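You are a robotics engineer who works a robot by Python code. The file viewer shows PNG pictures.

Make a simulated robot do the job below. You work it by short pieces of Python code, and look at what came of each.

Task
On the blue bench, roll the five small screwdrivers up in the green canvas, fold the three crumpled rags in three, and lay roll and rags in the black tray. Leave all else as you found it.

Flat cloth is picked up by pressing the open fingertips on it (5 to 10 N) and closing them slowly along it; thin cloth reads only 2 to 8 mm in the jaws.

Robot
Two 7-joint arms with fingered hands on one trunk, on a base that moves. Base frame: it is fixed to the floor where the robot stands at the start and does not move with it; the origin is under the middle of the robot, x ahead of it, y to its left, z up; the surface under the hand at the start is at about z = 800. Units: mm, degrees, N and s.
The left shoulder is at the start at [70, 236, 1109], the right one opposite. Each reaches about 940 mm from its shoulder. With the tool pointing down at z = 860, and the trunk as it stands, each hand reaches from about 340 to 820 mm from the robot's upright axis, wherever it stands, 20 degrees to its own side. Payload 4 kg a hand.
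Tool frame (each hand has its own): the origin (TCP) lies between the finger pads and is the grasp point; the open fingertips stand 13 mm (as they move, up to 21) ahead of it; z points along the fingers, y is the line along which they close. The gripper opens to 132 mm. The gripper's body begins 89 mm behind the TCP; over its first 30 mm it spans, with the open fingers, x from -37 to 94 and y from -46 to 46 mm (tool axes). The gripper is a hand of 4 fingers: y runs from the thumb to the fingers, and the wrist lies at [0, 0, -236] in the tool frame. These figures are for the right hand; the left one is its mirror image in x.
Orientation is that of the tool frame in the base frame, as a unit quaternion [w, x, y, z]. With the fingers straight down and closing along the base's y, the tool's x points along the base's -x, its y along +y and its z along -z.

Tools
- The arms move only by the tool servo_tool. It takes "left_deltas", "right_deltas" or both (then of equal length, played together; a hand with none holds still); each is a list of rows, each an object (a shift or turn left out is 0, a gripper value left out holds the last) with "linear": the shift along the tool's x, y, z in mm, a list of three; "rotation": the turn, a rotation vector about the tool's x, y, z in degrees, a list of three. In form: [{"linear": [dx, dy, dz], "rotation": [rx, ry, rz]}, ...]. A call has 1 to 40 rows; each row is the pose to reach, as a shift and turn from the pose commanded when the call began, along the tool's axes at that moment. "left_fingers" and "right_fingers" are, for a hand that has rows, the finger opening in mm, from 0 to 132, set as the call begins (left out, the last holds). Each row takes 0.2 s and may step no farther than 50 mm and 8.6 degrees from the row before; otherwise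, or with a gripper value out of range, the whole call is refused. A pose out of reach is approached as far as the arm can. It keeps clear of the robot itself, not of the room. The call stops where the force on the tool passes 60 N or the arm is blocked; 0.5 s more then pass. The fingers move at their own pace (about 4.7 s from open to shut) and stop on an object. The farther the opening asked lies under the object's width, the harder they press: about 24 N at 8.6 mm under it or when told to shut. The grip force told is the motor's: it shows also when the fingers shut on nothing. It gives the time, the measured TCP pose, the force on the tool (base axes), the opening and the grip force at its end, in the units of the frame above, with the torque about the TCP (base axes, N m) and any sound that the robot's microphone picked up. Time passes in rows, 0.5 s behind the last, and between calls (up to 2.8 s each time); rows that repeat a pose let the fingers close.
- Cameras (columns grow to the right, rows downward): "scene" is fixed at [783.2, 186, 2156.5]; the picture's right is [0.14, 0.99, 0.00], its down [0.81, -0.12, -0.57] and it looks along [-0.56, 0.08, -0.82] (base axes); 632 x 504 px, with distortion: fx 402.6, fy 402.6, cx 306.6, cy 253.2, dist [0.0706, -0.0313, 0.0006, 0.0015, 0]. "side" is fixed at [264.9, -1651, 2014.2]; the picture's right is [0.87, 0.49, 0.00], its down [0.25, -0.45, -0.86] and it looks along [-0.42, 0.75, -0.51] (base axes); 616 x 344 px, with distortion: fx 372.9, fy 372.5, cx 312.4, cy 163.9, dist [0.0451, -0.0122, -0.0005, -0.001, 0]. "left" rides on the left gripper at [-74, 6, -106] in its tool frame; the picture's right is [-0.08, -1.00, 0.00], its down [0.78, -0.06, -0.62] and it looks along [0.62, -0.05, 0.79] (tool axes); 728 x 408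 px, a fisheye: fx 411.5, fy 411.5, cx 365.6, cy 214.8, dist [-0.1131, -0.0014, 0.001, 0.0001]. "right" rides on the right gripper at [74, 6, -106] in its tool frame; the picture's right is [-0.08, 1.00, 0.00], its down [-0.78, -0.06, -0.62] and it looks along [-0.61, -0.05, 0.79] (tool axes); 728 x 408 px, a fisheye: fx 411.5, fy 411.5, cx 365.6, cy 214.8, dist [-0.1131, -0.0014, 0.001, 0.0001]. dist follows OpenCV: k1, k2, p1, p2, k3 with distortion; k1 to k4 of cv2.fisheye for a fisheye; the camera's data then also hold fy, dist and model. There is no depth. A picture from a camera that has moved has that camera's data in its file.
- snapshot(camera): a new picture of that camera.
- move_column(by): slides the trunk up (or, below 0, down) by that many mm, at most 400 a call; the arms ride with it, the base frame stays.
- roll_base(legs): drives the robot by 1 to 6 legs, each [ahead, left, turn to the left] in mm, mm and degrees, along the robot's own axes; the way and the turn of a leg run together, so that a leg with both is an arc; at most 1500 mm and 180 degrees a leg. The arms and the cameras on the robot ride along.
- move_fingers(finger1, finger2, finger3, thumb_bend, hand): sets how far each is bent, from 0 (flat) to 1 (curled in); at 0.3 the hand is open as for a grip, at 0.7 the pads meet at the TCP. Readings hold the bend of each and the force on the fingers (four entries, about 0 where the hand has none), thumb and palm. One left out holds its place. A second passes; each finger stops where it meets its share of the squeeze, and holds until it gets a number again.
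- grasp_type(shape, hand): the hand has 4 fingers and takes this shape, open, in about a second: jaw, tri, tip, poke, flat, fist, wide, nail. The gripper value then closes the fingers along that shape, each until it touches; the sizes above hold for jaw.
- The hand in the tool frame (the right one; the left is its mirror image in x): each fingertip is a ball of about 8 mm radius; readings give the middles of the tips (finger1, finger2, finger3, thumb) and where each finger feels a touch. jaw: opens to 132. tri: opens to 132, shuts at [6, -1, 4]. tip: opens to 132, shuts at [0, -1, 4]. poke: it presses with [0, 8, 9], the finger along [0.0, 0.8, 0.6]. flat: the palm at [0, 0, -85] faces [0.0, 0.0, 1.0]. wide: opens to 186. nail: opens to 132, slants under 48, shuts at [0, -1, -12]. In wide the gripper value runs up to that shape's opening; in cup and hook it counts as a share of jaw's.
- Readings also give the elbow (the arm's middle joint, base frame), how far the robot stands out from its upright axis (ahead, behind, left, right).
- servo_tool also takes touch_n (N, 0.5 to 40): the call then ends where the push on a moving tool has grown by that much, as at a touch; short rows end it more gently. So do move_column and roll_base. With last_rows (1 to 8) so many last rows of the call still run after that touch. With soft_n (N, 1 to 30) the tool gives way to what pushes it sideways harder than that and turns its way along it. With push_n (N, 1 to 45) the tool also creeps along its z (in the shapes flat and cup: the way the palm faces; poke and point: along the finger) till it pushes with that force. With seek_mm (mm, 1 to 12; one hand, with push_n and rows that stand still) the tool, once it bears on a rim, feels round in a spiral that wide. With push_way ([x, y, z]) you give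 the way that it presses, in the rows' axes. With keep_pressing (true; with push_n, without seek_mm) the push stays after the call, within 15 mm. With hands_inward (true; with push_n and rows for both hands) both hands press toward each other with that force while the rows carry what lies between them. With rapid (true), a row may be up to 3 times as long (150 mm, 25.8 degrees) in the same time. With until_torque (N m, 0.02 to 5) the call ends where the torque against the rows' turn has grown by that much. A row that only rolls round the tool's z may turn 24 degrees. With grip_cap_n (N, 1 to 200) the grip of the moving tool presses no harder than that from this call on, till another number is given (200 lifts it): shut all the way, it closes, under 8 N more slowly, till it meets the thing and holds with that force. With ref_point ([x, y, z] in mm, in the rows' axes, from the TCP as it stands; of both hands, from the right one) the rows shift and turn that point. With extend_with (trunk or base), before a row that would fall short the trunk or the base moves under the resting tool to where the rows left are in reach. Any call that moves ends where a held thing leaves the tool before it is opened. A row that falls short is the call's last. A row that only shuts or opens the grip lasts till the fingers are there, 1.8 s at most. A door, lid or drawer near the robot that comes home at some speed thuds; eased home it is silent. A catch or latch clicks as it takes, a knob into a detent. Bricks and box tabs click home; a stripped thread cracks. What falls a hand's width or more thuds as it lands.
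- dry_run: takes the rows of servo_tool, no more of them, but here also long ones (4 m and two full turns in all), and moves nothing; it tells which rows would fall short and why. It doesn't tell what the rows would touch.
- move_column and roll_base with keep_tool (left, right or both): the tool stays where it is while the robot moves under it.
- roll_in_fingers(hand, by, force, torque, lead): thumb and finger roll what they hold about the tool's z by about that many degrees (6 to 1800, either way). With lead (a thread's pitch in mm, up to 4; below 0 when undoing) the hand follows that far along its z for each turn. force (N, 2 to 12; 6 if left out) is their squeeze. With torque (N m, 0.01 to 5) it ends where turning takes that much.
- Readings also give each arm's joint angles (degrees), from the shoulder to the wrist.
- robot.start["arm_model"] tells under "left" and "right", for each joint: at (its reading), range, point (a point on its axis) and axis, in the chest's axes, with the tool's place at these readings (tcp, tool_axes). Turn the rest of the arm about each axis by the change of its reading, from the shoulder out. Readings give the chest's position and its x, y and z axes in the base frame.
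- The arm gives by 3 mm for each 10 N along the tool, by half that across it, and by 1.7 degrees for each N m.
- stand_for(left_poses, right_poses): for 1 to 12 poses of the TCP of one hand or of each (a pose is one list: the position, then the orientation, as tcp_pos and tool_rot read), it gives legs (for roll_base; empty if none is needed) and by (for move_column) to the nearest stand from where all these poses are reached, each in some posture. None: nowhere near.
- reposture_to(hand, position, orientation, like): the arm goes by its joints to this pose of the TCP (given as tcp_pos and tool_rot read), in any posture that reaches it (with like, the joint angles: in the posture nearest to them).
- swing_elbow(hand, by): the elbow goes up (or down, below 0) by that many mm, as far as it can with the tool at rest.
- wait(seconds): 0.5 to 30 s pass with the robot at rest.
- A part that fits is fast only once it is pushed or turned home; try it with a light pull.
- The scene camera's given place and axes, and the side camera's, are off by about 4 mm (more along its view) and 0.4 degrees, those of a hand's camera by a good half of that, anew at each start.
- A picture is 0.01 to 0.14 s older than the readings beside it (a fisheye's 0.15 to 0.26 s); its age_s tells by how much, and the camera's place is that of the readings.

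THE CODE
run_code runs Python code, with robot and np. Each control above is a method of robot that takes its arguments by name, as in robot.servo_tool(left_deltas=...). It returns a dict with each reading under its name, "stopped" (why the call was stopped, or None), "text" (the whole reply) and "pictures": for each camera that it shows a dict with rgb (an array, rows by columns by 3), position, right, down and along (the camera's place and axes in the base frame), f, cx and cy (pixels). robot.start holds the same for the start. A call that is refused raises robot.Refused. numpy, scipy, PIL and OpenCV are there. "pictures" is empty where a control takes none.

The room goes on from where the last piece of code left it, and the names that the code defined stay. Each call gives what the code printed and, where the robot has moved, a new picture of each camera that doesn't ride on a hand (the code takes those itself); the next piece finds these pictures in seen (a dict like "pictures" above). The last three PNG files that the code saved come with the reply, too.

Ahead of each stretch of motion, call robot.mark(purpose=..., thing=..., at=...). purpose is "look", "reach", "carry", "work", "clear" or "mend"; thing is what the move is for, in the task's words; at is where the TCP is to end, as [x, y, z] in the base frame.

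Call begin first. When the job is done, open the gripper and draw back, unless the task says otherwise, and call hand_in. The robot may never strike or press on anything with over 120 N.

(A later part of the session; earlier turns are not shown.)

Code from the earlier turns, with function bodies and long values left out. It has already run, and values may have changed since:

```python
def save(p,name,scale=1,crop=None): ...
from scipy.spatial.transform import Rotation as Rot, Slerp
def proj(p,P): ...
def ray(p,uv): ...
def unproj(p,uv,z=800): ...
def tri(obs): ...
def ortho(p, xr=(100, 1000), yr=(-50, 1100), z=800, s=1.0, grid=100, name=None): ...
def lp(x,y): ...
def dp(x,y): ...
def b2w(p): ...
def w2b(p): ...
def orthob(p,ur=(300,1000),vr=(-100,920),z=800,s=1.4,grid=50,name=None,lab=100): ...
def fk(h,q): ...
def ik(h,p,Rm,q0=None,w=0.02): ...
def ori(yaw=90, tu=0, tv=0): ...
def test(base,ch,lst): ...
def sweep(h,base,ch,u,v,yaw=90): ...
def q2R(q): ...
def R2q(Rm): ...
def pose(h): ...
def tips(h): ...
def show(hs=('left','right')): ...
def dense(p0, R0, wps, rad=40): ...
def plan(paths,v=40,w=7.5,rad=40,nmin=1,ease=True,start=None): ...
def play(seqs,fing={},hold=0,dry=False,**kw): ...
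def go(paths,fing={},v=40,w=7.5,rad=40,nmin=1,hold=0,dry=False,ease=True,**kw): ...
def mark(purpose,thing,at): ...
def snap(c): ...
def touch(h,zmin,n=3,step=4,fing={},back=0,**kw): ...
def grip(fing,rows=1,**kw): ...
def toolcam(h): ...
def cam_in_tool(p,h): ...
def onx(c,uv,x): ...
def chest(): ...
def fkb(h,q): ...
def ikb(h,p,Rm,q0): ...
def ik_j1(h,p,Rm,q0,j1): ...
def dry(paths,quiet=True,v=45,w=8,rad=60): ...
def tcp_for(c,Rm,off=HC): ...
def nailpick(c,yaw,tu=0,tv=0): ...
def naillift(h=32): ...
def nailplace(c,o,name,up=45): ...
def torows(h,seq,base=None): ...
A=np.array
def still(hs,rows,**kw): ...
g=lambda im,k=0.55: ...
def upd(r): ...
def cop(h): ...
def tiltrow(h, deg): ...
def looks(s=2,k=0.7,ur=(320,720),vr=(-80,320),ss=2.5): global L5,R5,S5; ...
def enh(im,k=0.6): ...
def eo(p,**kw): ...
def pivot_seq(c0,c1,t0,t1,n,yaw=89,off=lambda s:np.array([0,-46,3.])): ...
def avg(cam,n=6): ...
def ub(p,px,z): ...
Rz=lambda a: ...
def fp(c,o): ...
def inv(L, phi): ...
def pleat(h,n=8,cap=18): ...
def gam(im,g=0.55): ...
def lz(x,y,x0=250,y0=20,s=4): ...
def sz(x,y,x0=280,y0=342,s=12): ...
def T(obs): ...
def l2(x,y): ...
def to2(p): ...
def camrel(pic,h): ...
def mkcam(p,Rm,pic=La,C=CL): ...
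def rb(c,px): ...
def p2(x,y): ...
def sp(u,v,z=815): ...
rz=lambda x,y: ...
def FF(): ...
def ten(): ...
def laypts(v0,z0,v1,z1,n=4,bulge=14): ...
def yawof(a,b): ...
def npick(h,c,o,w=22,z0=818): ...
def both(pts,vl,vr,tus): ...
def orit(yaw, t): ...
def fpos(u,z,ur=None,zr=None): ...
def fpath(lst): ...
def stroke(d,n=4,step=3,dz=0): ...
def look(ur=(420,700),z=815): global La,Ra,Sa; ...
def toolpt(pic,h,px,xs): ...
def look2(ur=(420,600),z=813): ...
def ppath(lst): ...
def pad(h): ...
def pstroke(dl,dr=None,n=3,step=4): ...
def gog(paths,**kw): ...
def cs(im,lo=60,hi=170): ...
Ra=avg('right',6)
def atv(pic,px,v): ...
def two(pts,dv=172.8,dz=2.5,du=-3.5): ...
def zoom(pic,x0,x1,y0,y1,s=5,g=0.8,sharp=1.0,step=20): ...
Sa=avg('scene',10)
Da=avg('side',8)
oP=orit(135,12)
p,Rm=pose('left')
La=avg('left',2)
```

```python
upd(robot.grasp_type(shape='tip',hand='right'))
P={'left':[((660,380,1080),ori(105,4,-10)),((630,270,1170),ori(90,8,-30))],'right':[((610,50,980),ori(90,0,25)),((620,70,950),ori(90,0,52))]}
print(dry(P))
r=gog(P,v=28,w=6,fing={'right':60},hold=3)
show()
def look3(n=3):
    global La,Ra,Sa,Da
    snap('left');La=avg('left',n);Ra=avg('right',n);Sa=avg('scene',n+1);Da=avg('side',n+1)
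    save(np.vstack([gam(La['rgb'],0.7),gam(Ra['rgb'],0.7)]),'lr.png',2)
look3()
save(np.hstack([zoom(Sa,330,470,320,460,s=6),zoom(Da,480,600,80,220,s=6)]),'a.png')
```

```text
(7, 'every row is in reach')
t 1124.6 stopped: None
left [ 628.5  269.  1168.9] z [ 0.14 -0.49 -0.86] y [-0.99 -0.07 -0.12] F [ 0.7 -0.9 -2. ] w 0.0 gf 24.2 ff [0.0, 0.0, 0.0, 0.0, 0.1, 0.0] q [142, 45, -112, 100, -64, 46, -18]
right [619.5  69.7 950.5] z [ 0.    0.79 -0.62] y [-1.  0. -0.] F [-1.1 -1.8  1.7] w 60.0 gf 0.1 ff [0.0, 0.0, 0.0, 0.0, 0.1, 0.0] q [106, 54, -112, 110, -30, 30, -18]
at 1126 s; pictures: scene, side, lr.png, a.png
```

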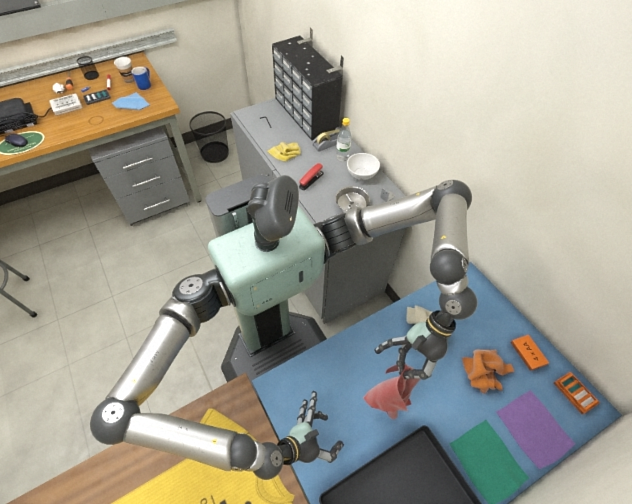

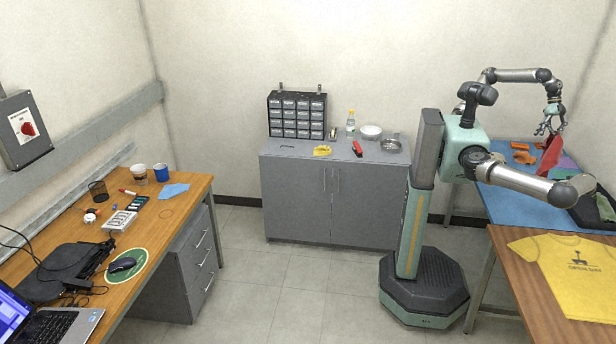

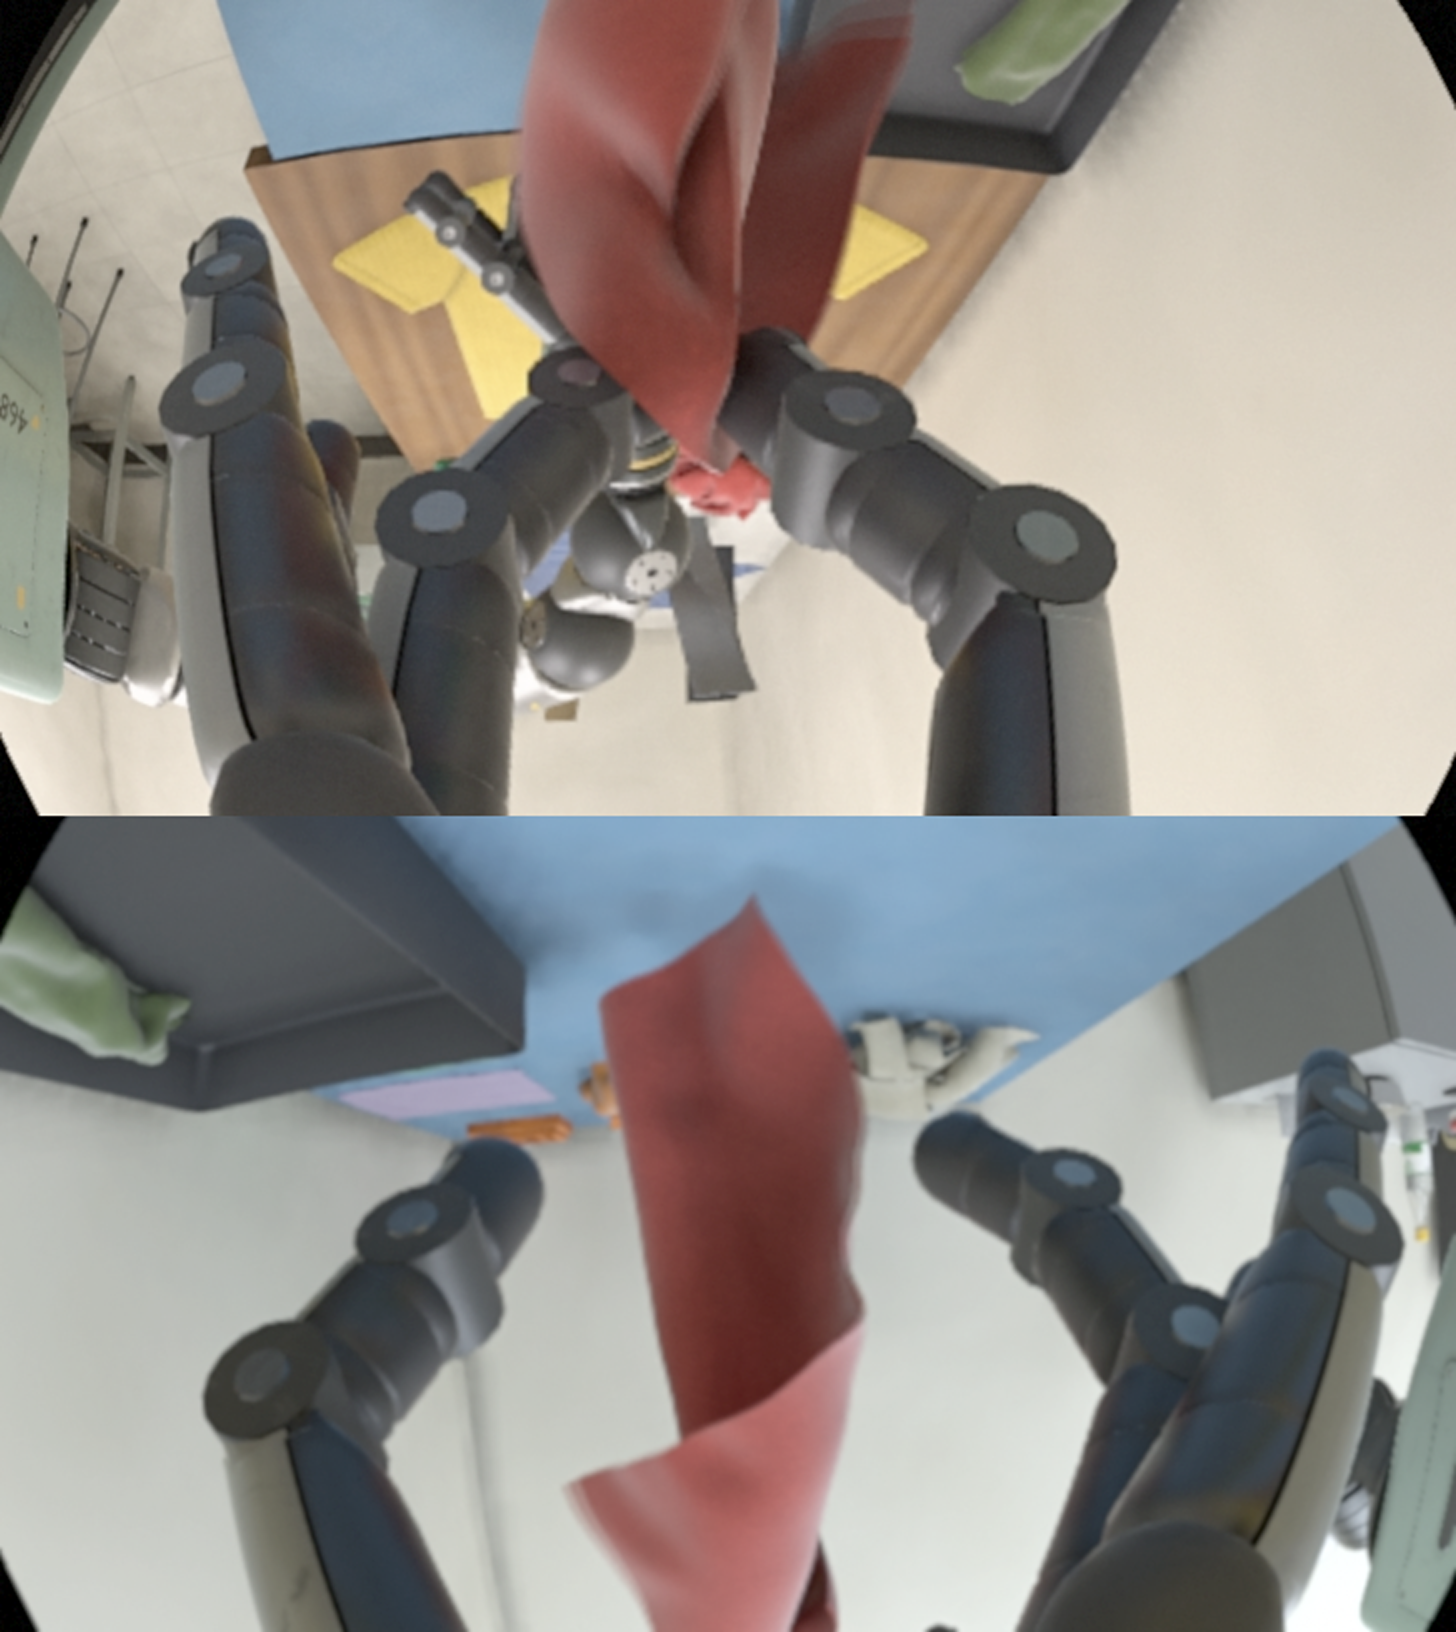

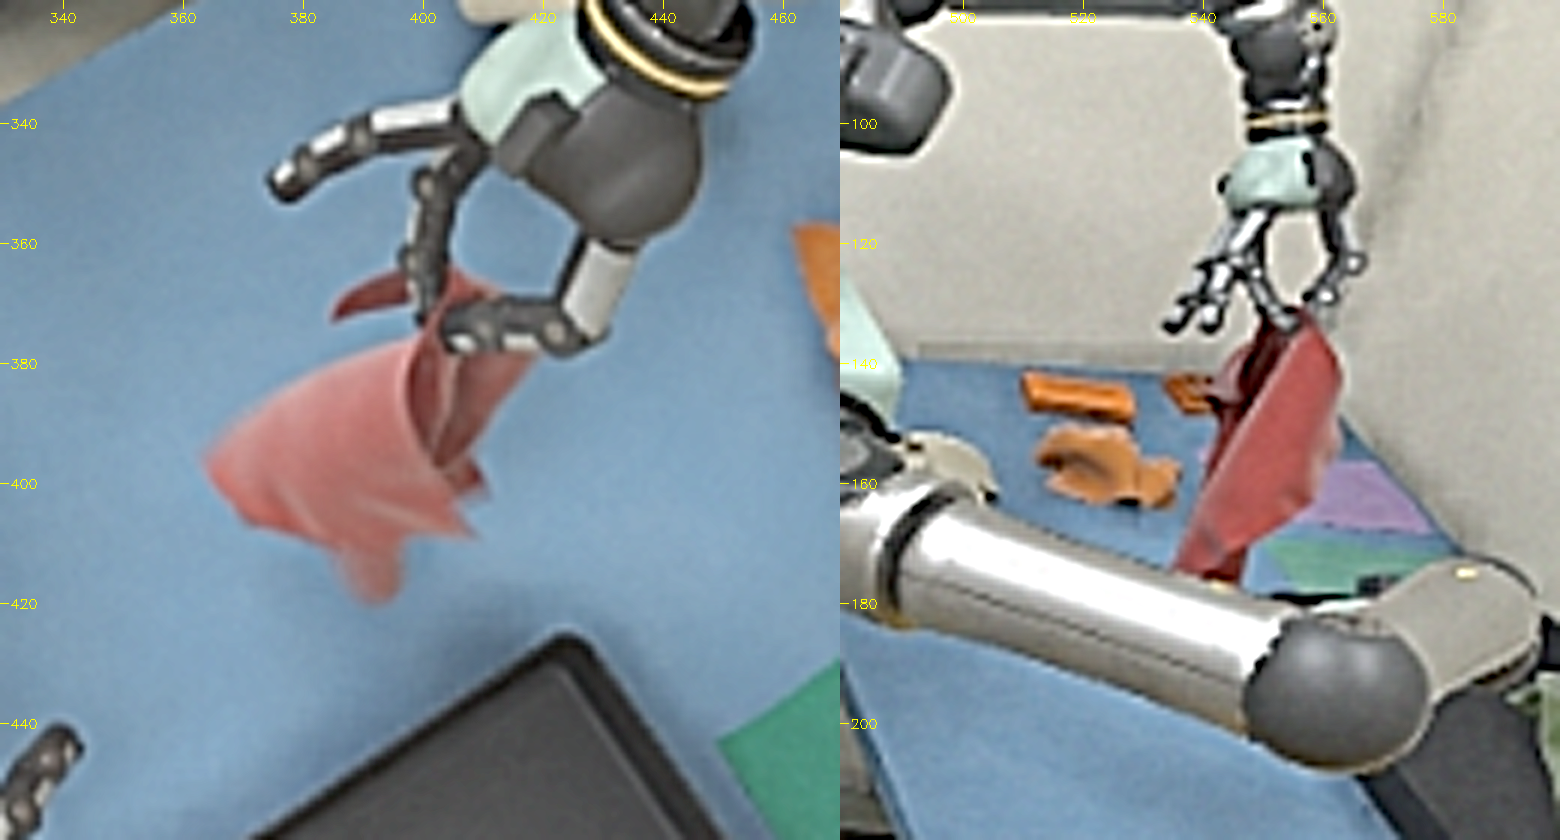

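```python
look3(4)
save(np.hstack([zoom(Sa,350,430,350,430,s=10,step=10),zoom(Da,510,590,110,190,s=10,step=10)]),'a.png')
save(zoom(Ra,240,480,10,408,s=3),'lr.png')
def epi(p,px,others,ds):
    o,d=rb(p,px)
    for t in ds:
        X=o+d*t; print(t,X.round(0),[np.round(proj(q,b2w(X)),1).tolist() for q in others])
epi(Ra,(376,39),[Sa,Da,La],(240,280,320,360))
epi(Ra,(283,336),[Sa,Da,La],(220,260,300,340))
```

```text
240 [612. 159. 856.] [[354.2, 418.0], [541.9, 193.3], [309.0, -36.6]]
280 [612. 196. 839.] [[363.5, 413.2], [538.3, 191.9], [311.6, -68.8]]
320 [612. 232. 822.] [[372.4, 408.5], [534.9, 190.7], [314.5, -99.3]]
360 [611. 268. 805.] [[381.0, 404.1], [531.6, 189.5], [317.9, -127.4]]
220 [ 671.  145. 1018.] [[367.9, 426.9], [566.2, 169.3], [381.5, 82.8]]
260 [ 681.  182. 1029.] [[382.5, 422.4], [566.1, 163.8], [406.8, 62.7]]
300 [ 692.  219. 1041.] [[397.2, 417.8], [566.0, 158.5], [437.8, 38.9]]
340 [ 702.  256. 1052.] [[412.0, 413.2], [565.9, 153.2], [475.7, 11.4]]
at 1131 s; pictures: a.png, lr.png
```

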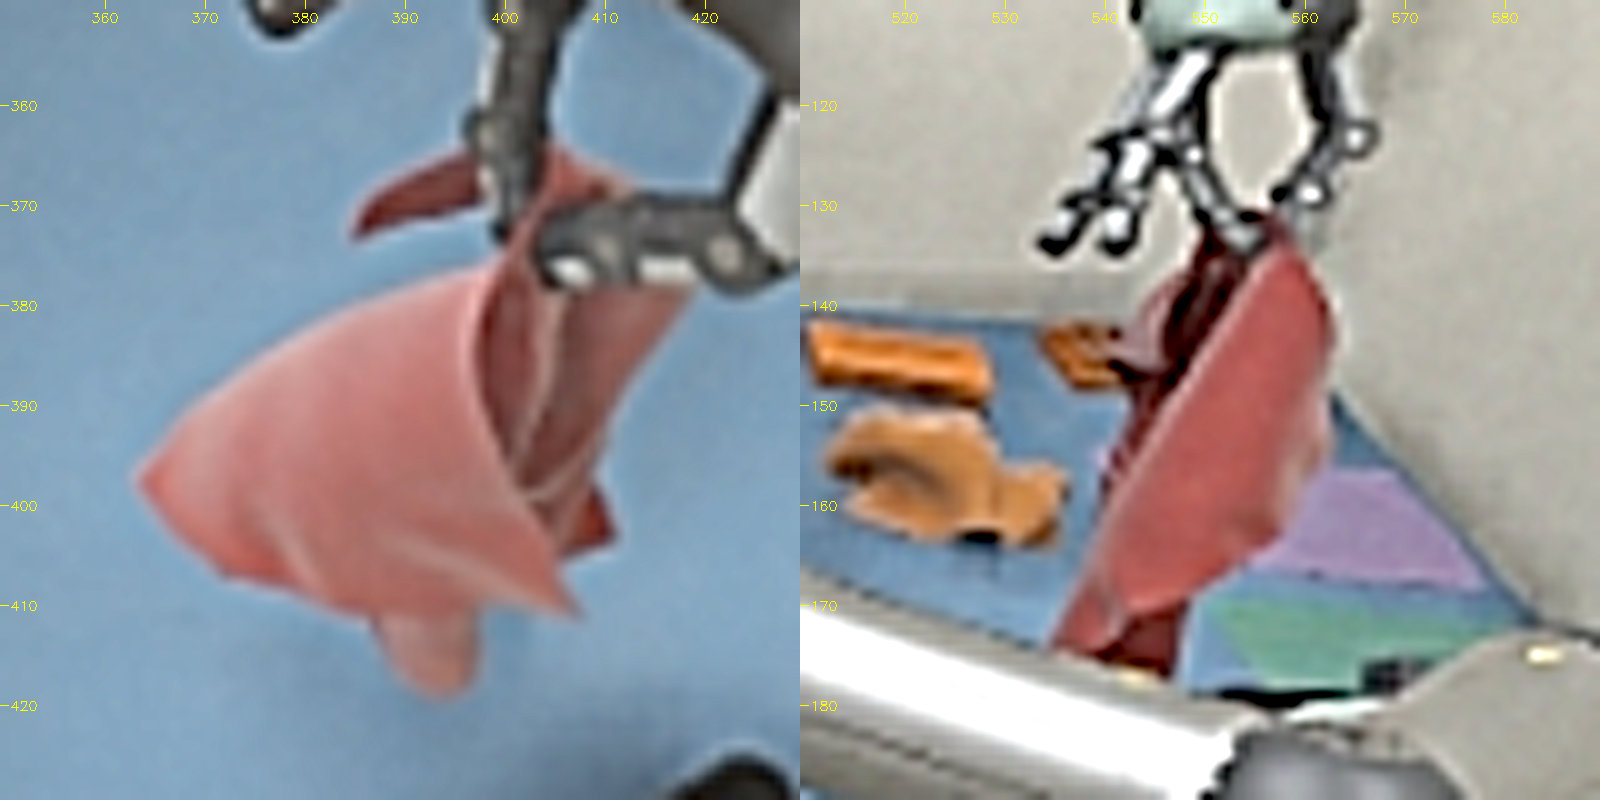

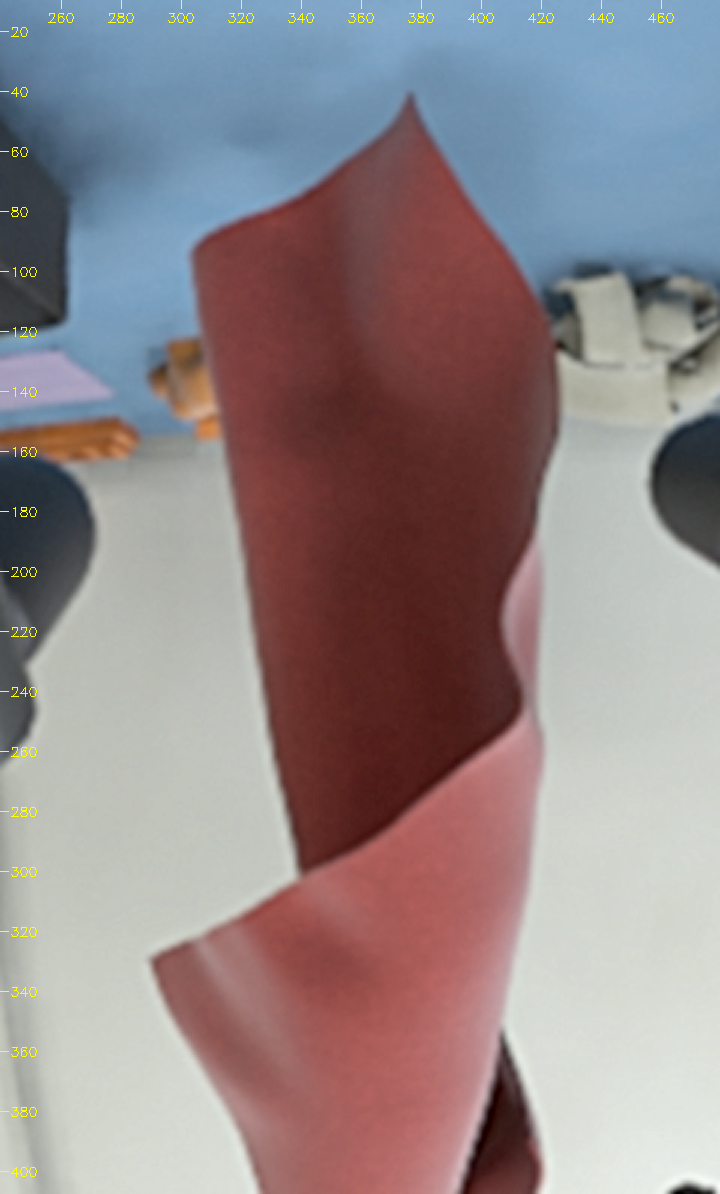

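```python
print(T([(Ra,(290,329)),(Sa,(407.5,411))]), T([(Sa,(385,373)),(Da,(541,146))]))
mark('reach','red rag',(600,200,1045))
P={'left':[((630,275,1172),ori(45,8,-24)),((630,280,1175),ori(3,8,-18))],'right':[((612,75,990),ori(90,0,54)),((603,85,1030),ori(90,0,56))]}
print(dry(P))
r=gog(P,v=20,w=6,hold=4)
show()
look3(3)
save(np.hstack([zoom(Sa,340,440,340,440,s=8,step=10),zoom(Da,500,600,100,200,s=8,step=10)]),'a.png')
```

```text
(array([ 693. ,  251.1, 1044.4]), ([array([1.7, 0.2]), array([0.2, 0.5])],)) (array([ 582.1,  252.8, 1080.7]), ([array([ 0.1, -3.6]), array([1.6, 1. ])],))
(12, 'every row is in reach')
t 1135.1 stopped: None
left [ 630.5  279.2 1174.7] z [ 0.14 -0.3  -0.94] y [-0.05  0.95 -0.31] F [ 1.1 -1.9  1.4] w 0.0 gf 23.7 ff [0.0, 0.0, 0.1, 0.0, 0.0, 0.1] q [149, 34, -121, 95, -68, 49, -110]
right [ 604.1   84.6 1029.8] z [-0.    0.83 -0.56] y [-1.  0.  0.] F [-0.9 -1.8  1.6] w 60.0 gf 0.1 ff [0.0, 0.0, 0.1, 0.1, 0.0, 0.1] q [110, 56, -105, 114, -31, 34, -10]
at 1137 s; pictures: scene, side, lr.png, a.png
```

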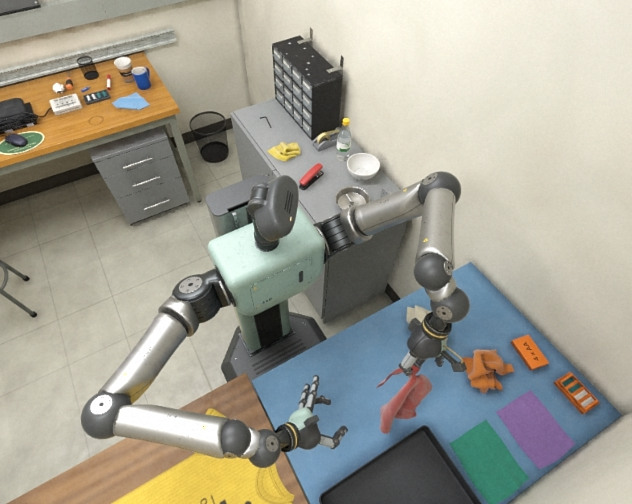

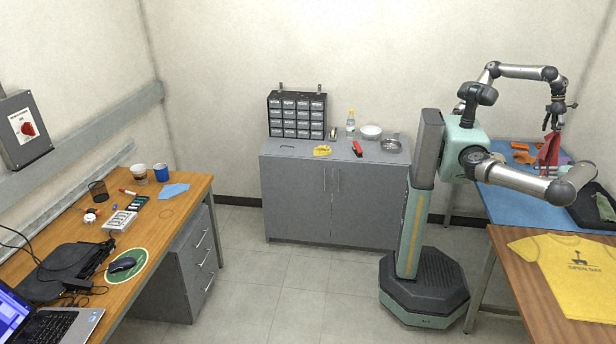

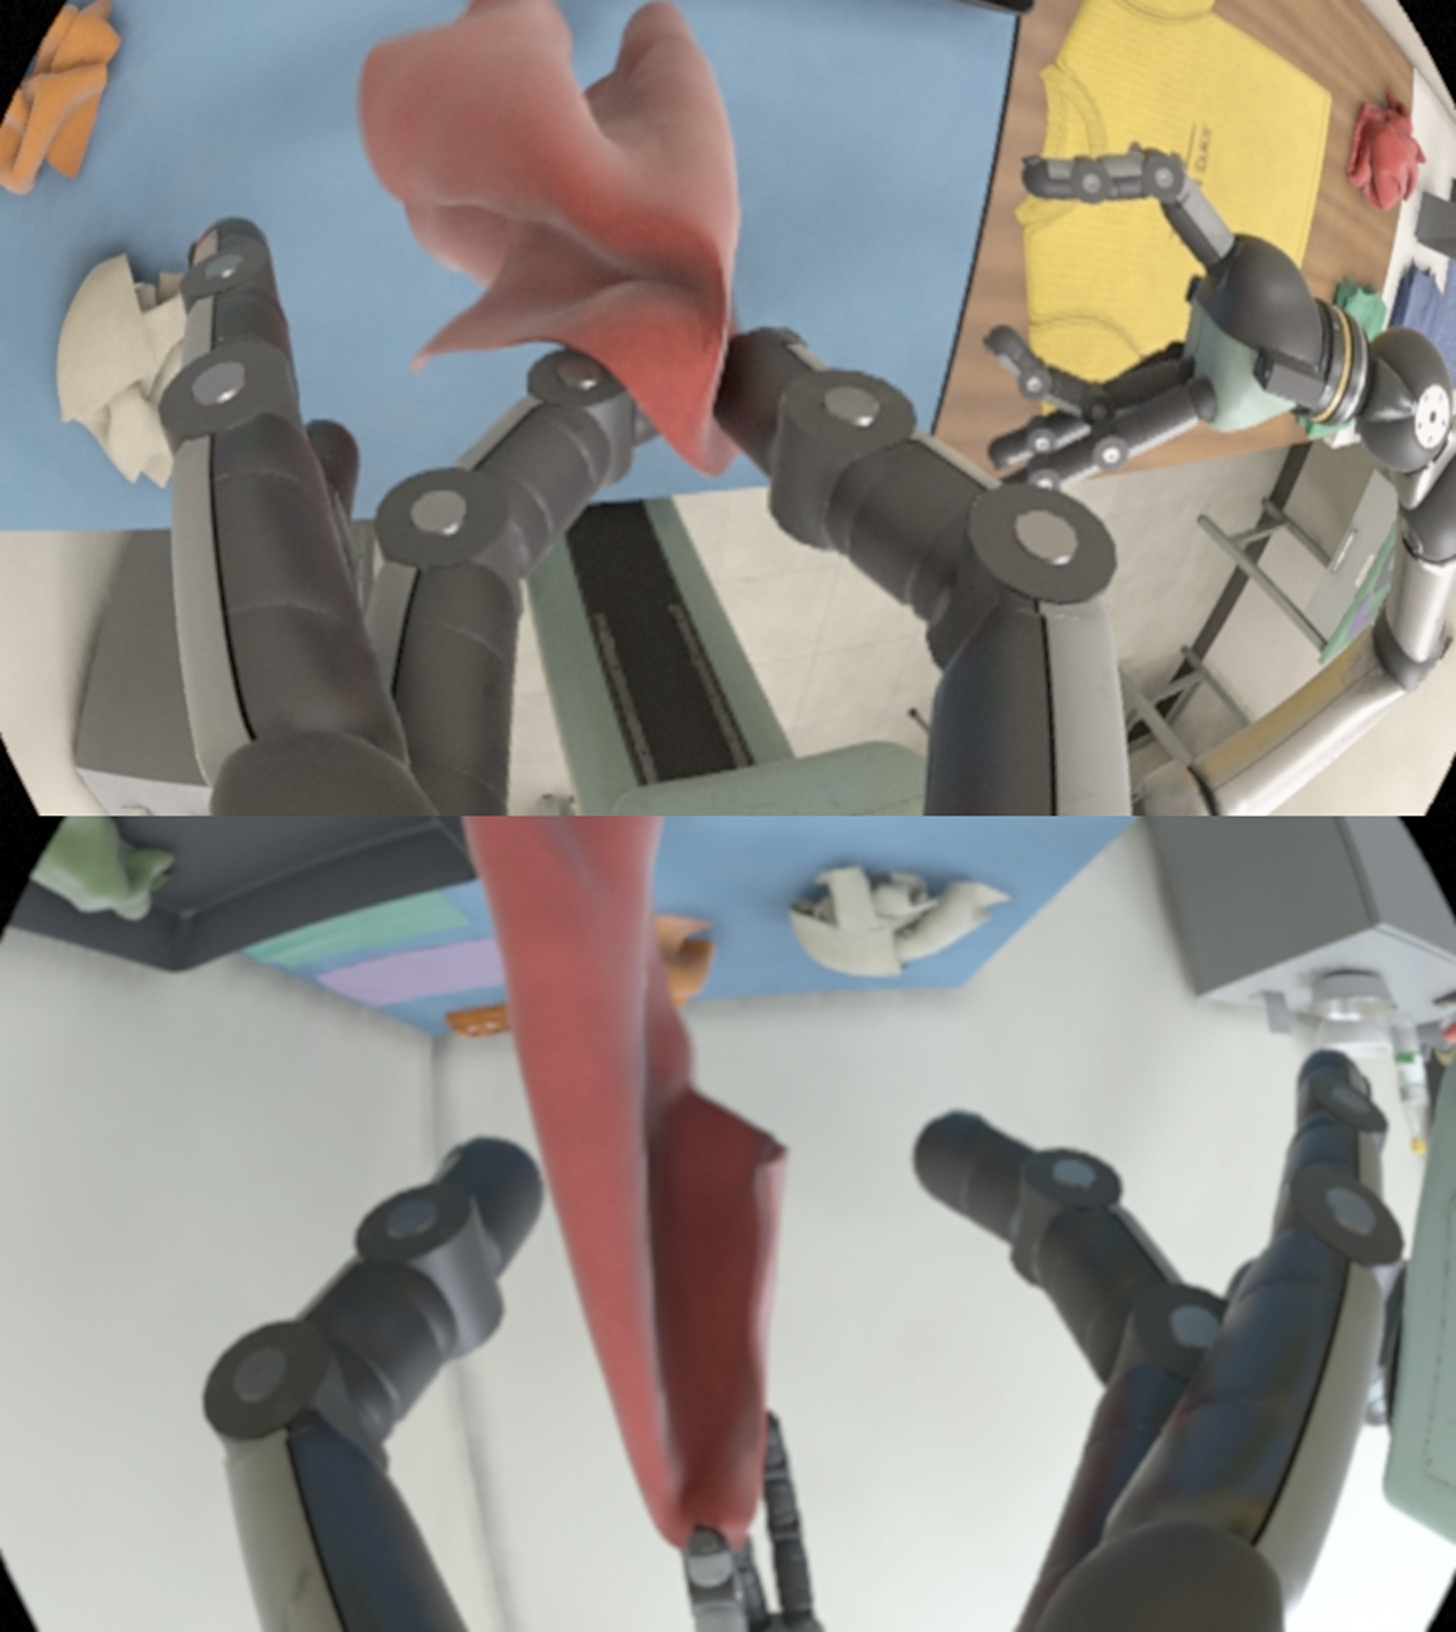

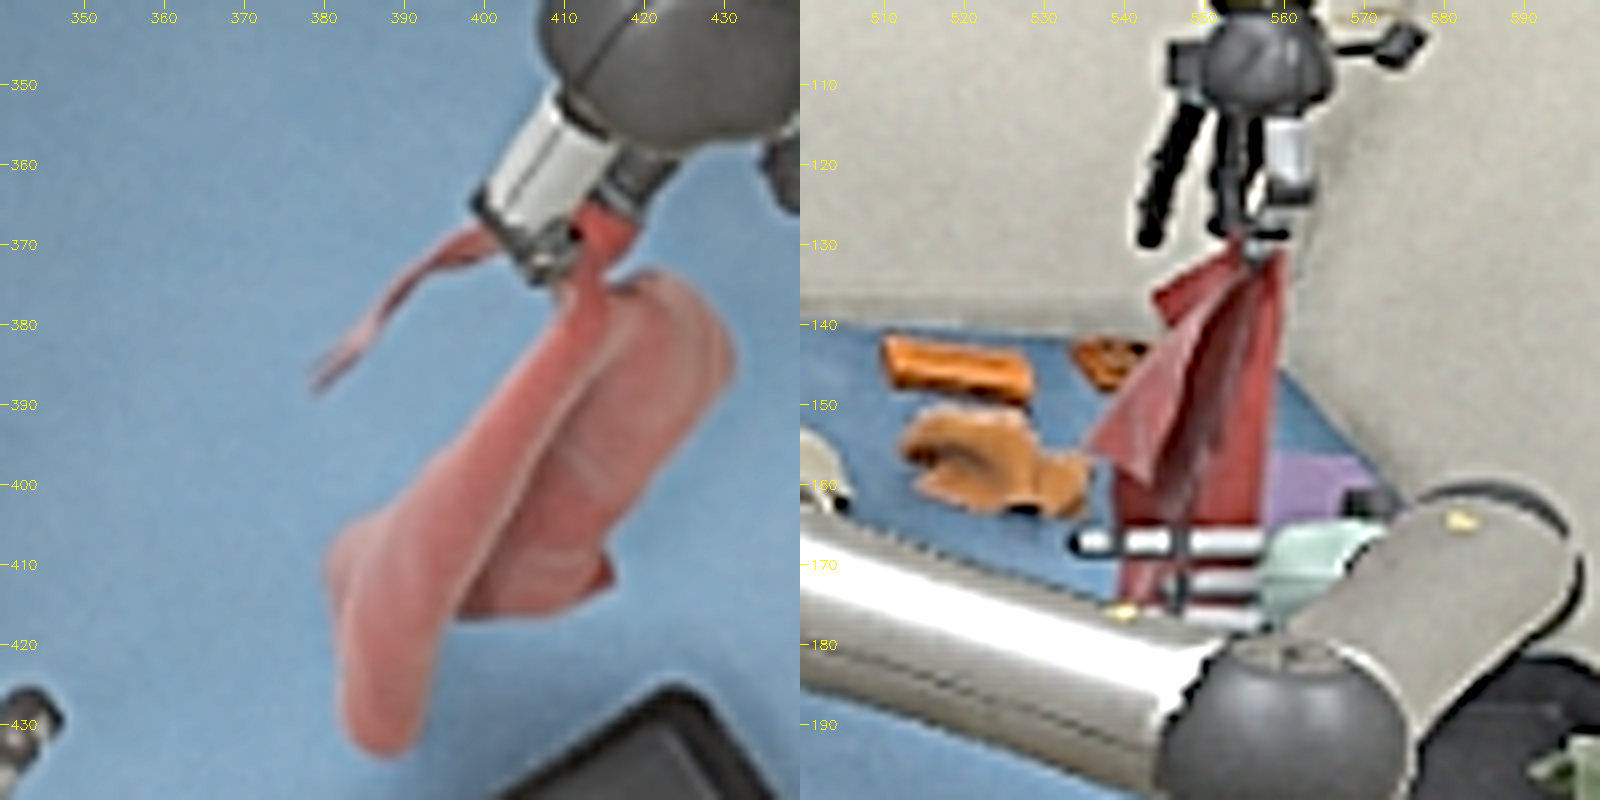

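```python
look3(4)
save(np.hstack([zoom(Sa,360,420,350,410,s=13,step=10),zoom(Da,520,580,120,180,s=13,step=10)]),'a.png')
save(zoom(Ra,300,440,100,300,s=5,g=0.6),'lr.png')
epi(Ra,(393,167),[Sa,Da,La],(200,230,260,290,320))
```

```text
200 [ 593.  156. 1019.] [[354.9, 397.6], [548.3, 167.0], [442.2, 137.5]]
230 [ 592.  186. 1017.] [[363.8, 392.0], [545.7, 164.2], [407.5, 136.6]]
260 [ 591.  216. 1016.] [[372.6, 386.6], [543.3, 161.5], [369.8, 136.1]]
290 [ 591.  246. 1015.] [[381.2, 381.2], [540.9, 158.8], [329.8, 136.3]]
320 [ 590.  276. 1013.] [[389.7, 375.9], [538.5, 156.2], [288.2, 137.3]]
at 1141 s; pictures: a.png, lr.png
```

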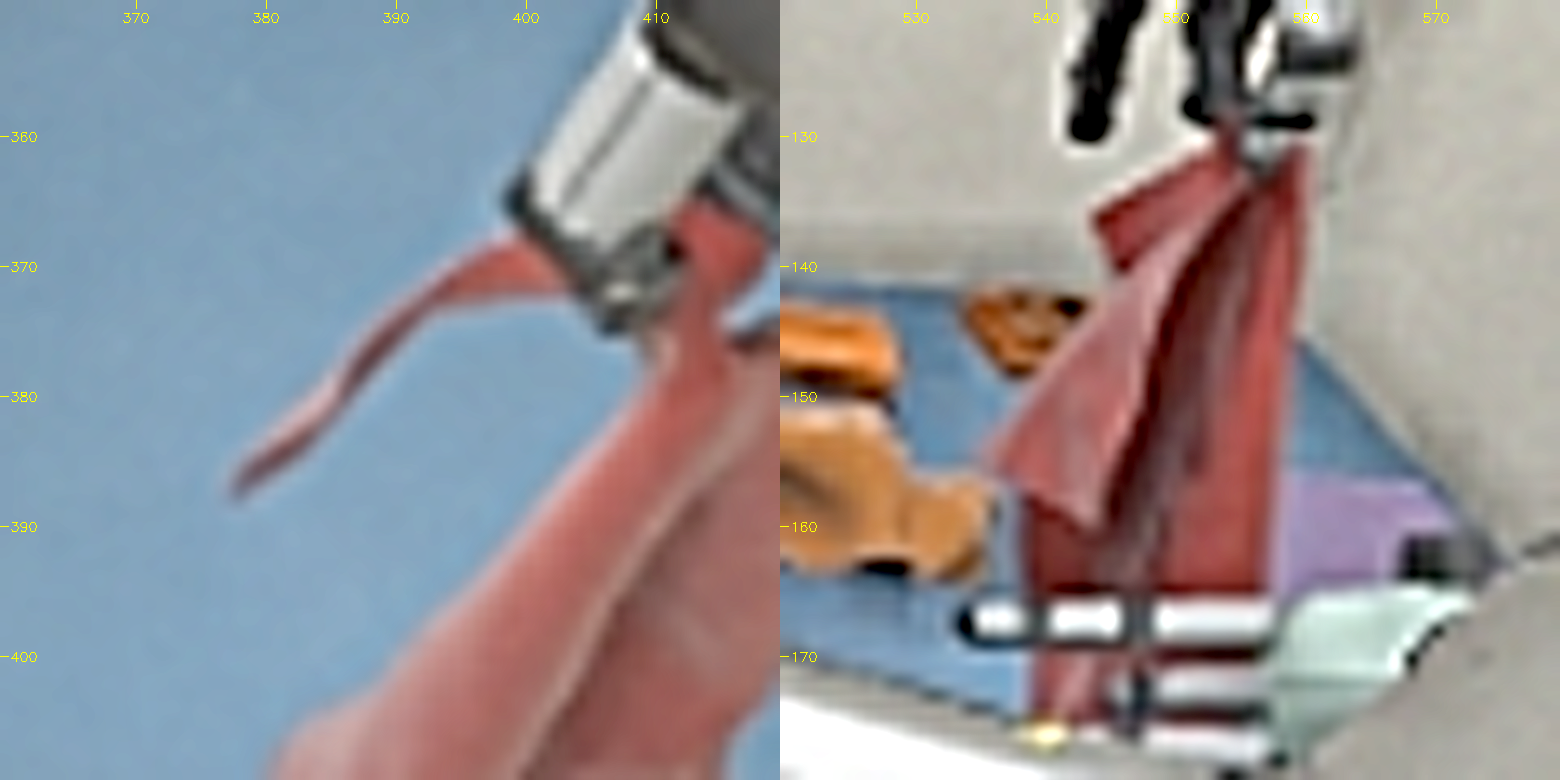

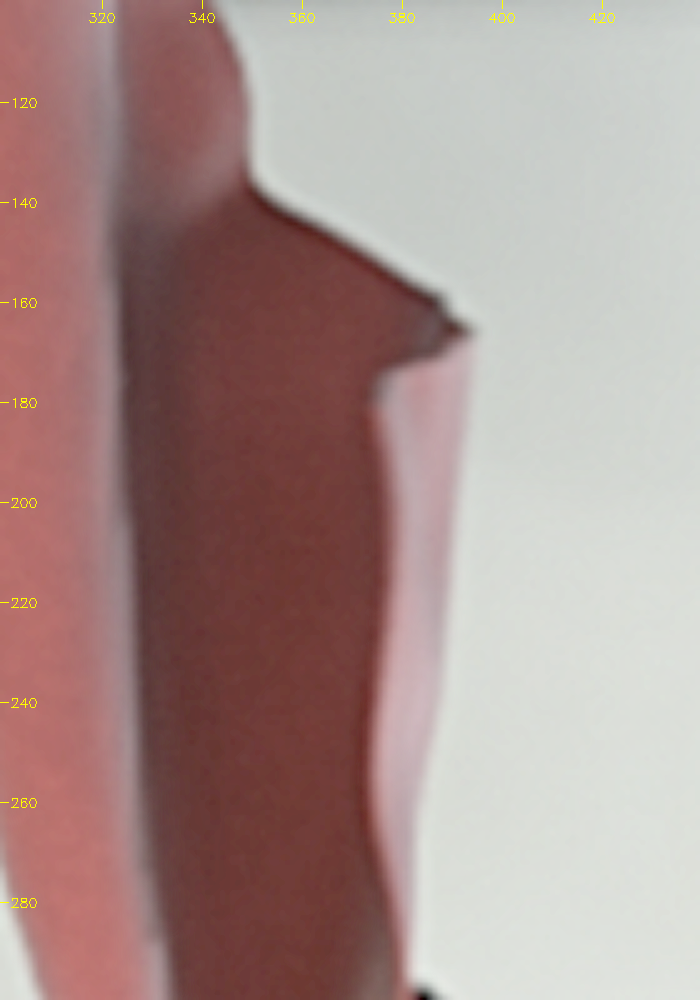

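```python
B=T([(Ra,(375,175)),(Sa,(377.5,387.5)),(Da,(543.5,160.5))]); print(B)
print(T([(Ra,(375,175)),(Sa,(377.5,387.5))]))
def oh(az,tv,h='right'):
    # hand leaning by tv toward the other side, then turned by az about the vertical
    return Rot.from_euler('z',az,degrees=True).as_matrix()@ori(90,0,tv)
oR=oh(-12,60)
mark('reach','red rag',(600,228,1032))
r=gog({'right':[((590,170,1040),oR),((597,205,1034),oR)]},v=14,fing={'right':42},hold=3)
show(['right'])
look3(3)
save(np.hstack([zoom(Sa,350,420,350,420,s=11,step=10),zoom(Da,515,585,120,190,s=11,step=10)]),'a.png')
```

```text
(array([ 600. ,  226.6, 1017.7]), ([array([ 4.6, -3.8]), array([ 0.2, -0.2]), array([ 0.9, -0.2])],))
(array([ 602. ,  225. , 1020.3]), ([array([1.8, 0.3]), array([0.2, 0.4])],))
t 1144.6 stopped: None
right [ 596.3  205.  1034.8] z [ 0.18  0.85 -0.5 ] y [-0.98  0.21 -0.  ] F [-1.2 -1.7  2.1] w 42.2 gf 0.1 ff [0.0, 0.0, 0.1, 0.0, 0.0, 0.0] q [106, 44, -102, 121, -23, 6, 8]
at 1146 s; pictures: scene, side, lr.png, a.png
```

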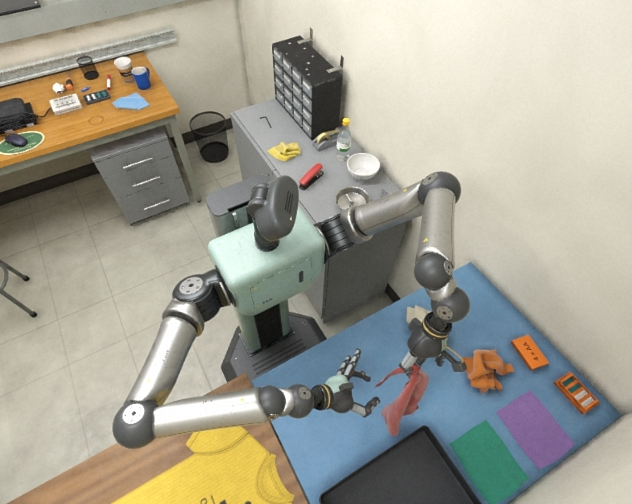

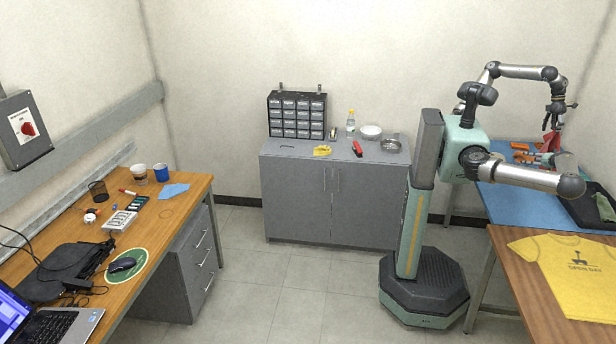

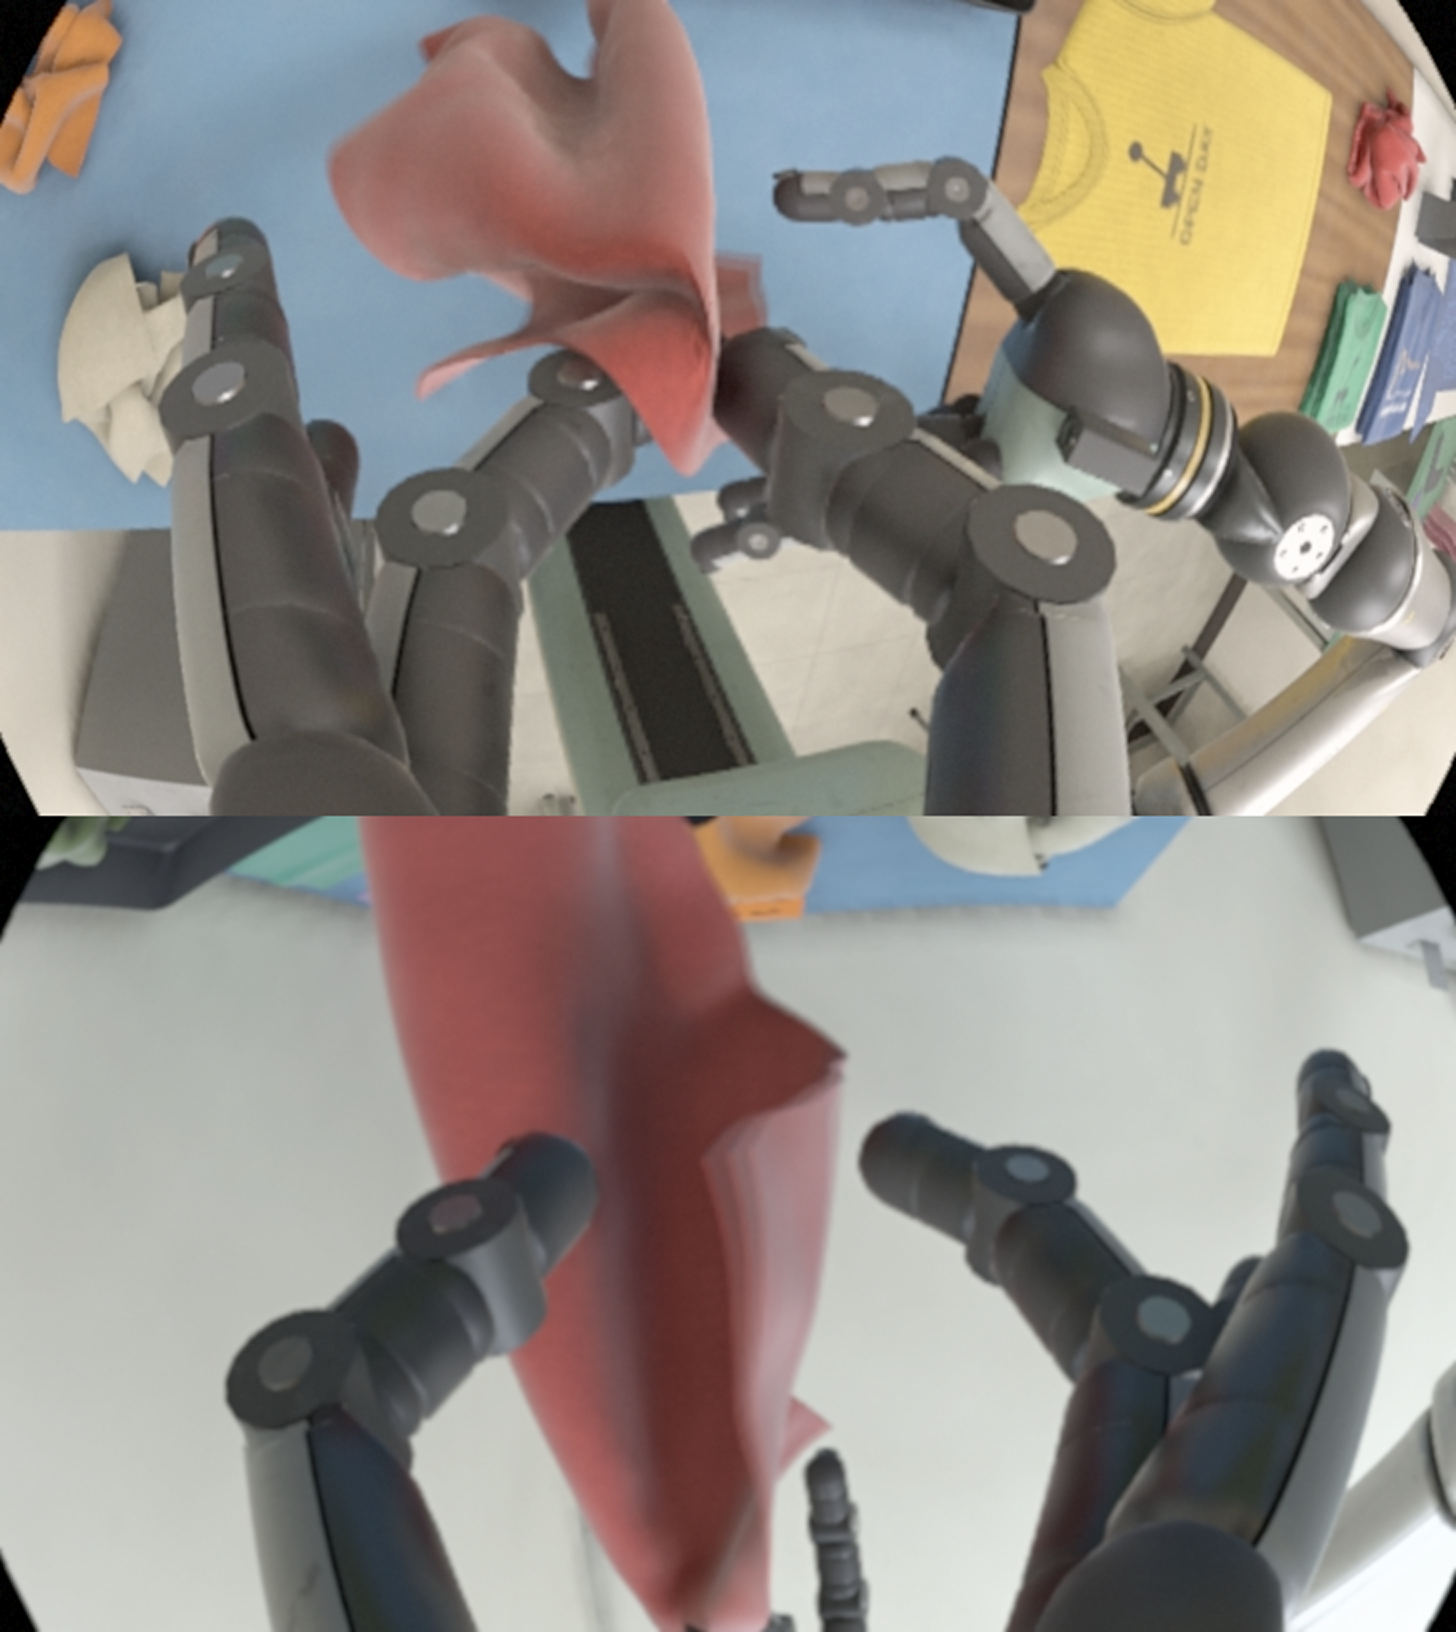

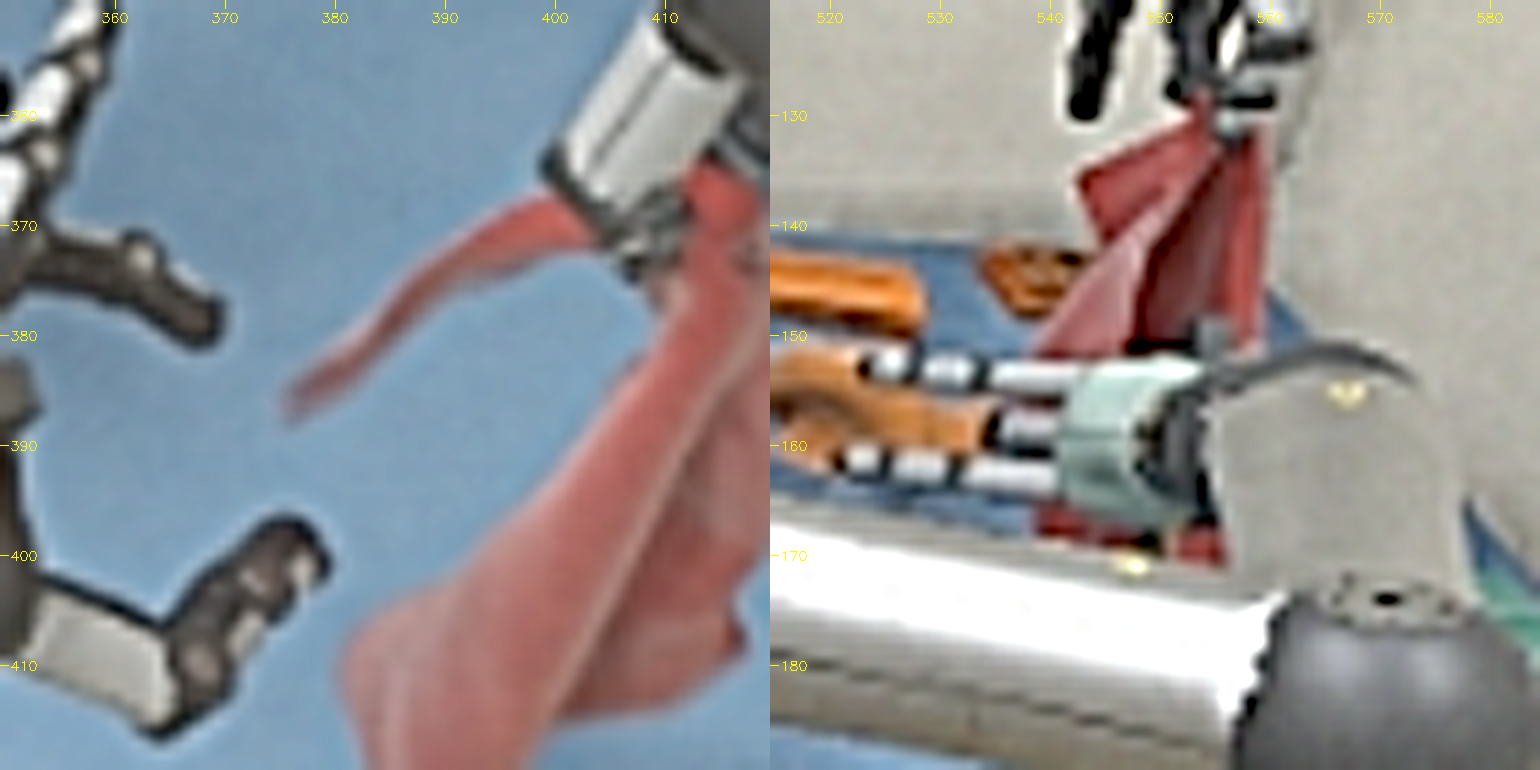

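```python
ims=[]
for i in range(3):
    Ra=snap('right'); Sa=snap('scene'); La=snap('left')
    ims.append(np.vstack([zoom(Ra,320,440,110,230,s=4,g=0.6),zoom(Sa,355,403,362,410,s=10,step=10)]))
save(np.hstack(ims),'a.png')
print(T([(Ra,(351,170)),(Sa,(375,387.5))])); print(tips('right').round(1))
print([np.round(proj(Sa,b2w(x)),1) for x in tips('right')],[np.round(proj(Ra,b2w(x)),1) for x in tips('right')])
```

```text
(array([ 601.1,  216.1, 1027.5]), ([array([7. , 1.2]), array([0.3, 0.9])],))
[[ 492.1  204.6 1020.3]
 [ 569.7  214.2 1032. ]
 [ 498.5  228.7 1060.1]
 [ 627.5  201.9 1033.6]]
[array([349.8, 357.4]), array([368.3, 378.1]), array([359.4, 350.2]), array([376.9, 399.2])] [array([663. , 145.9]), array([451., 181.]), array([625.3, 247.2]), array([271.1, 197. ])]
at 1150 s; pictures: a.png
```

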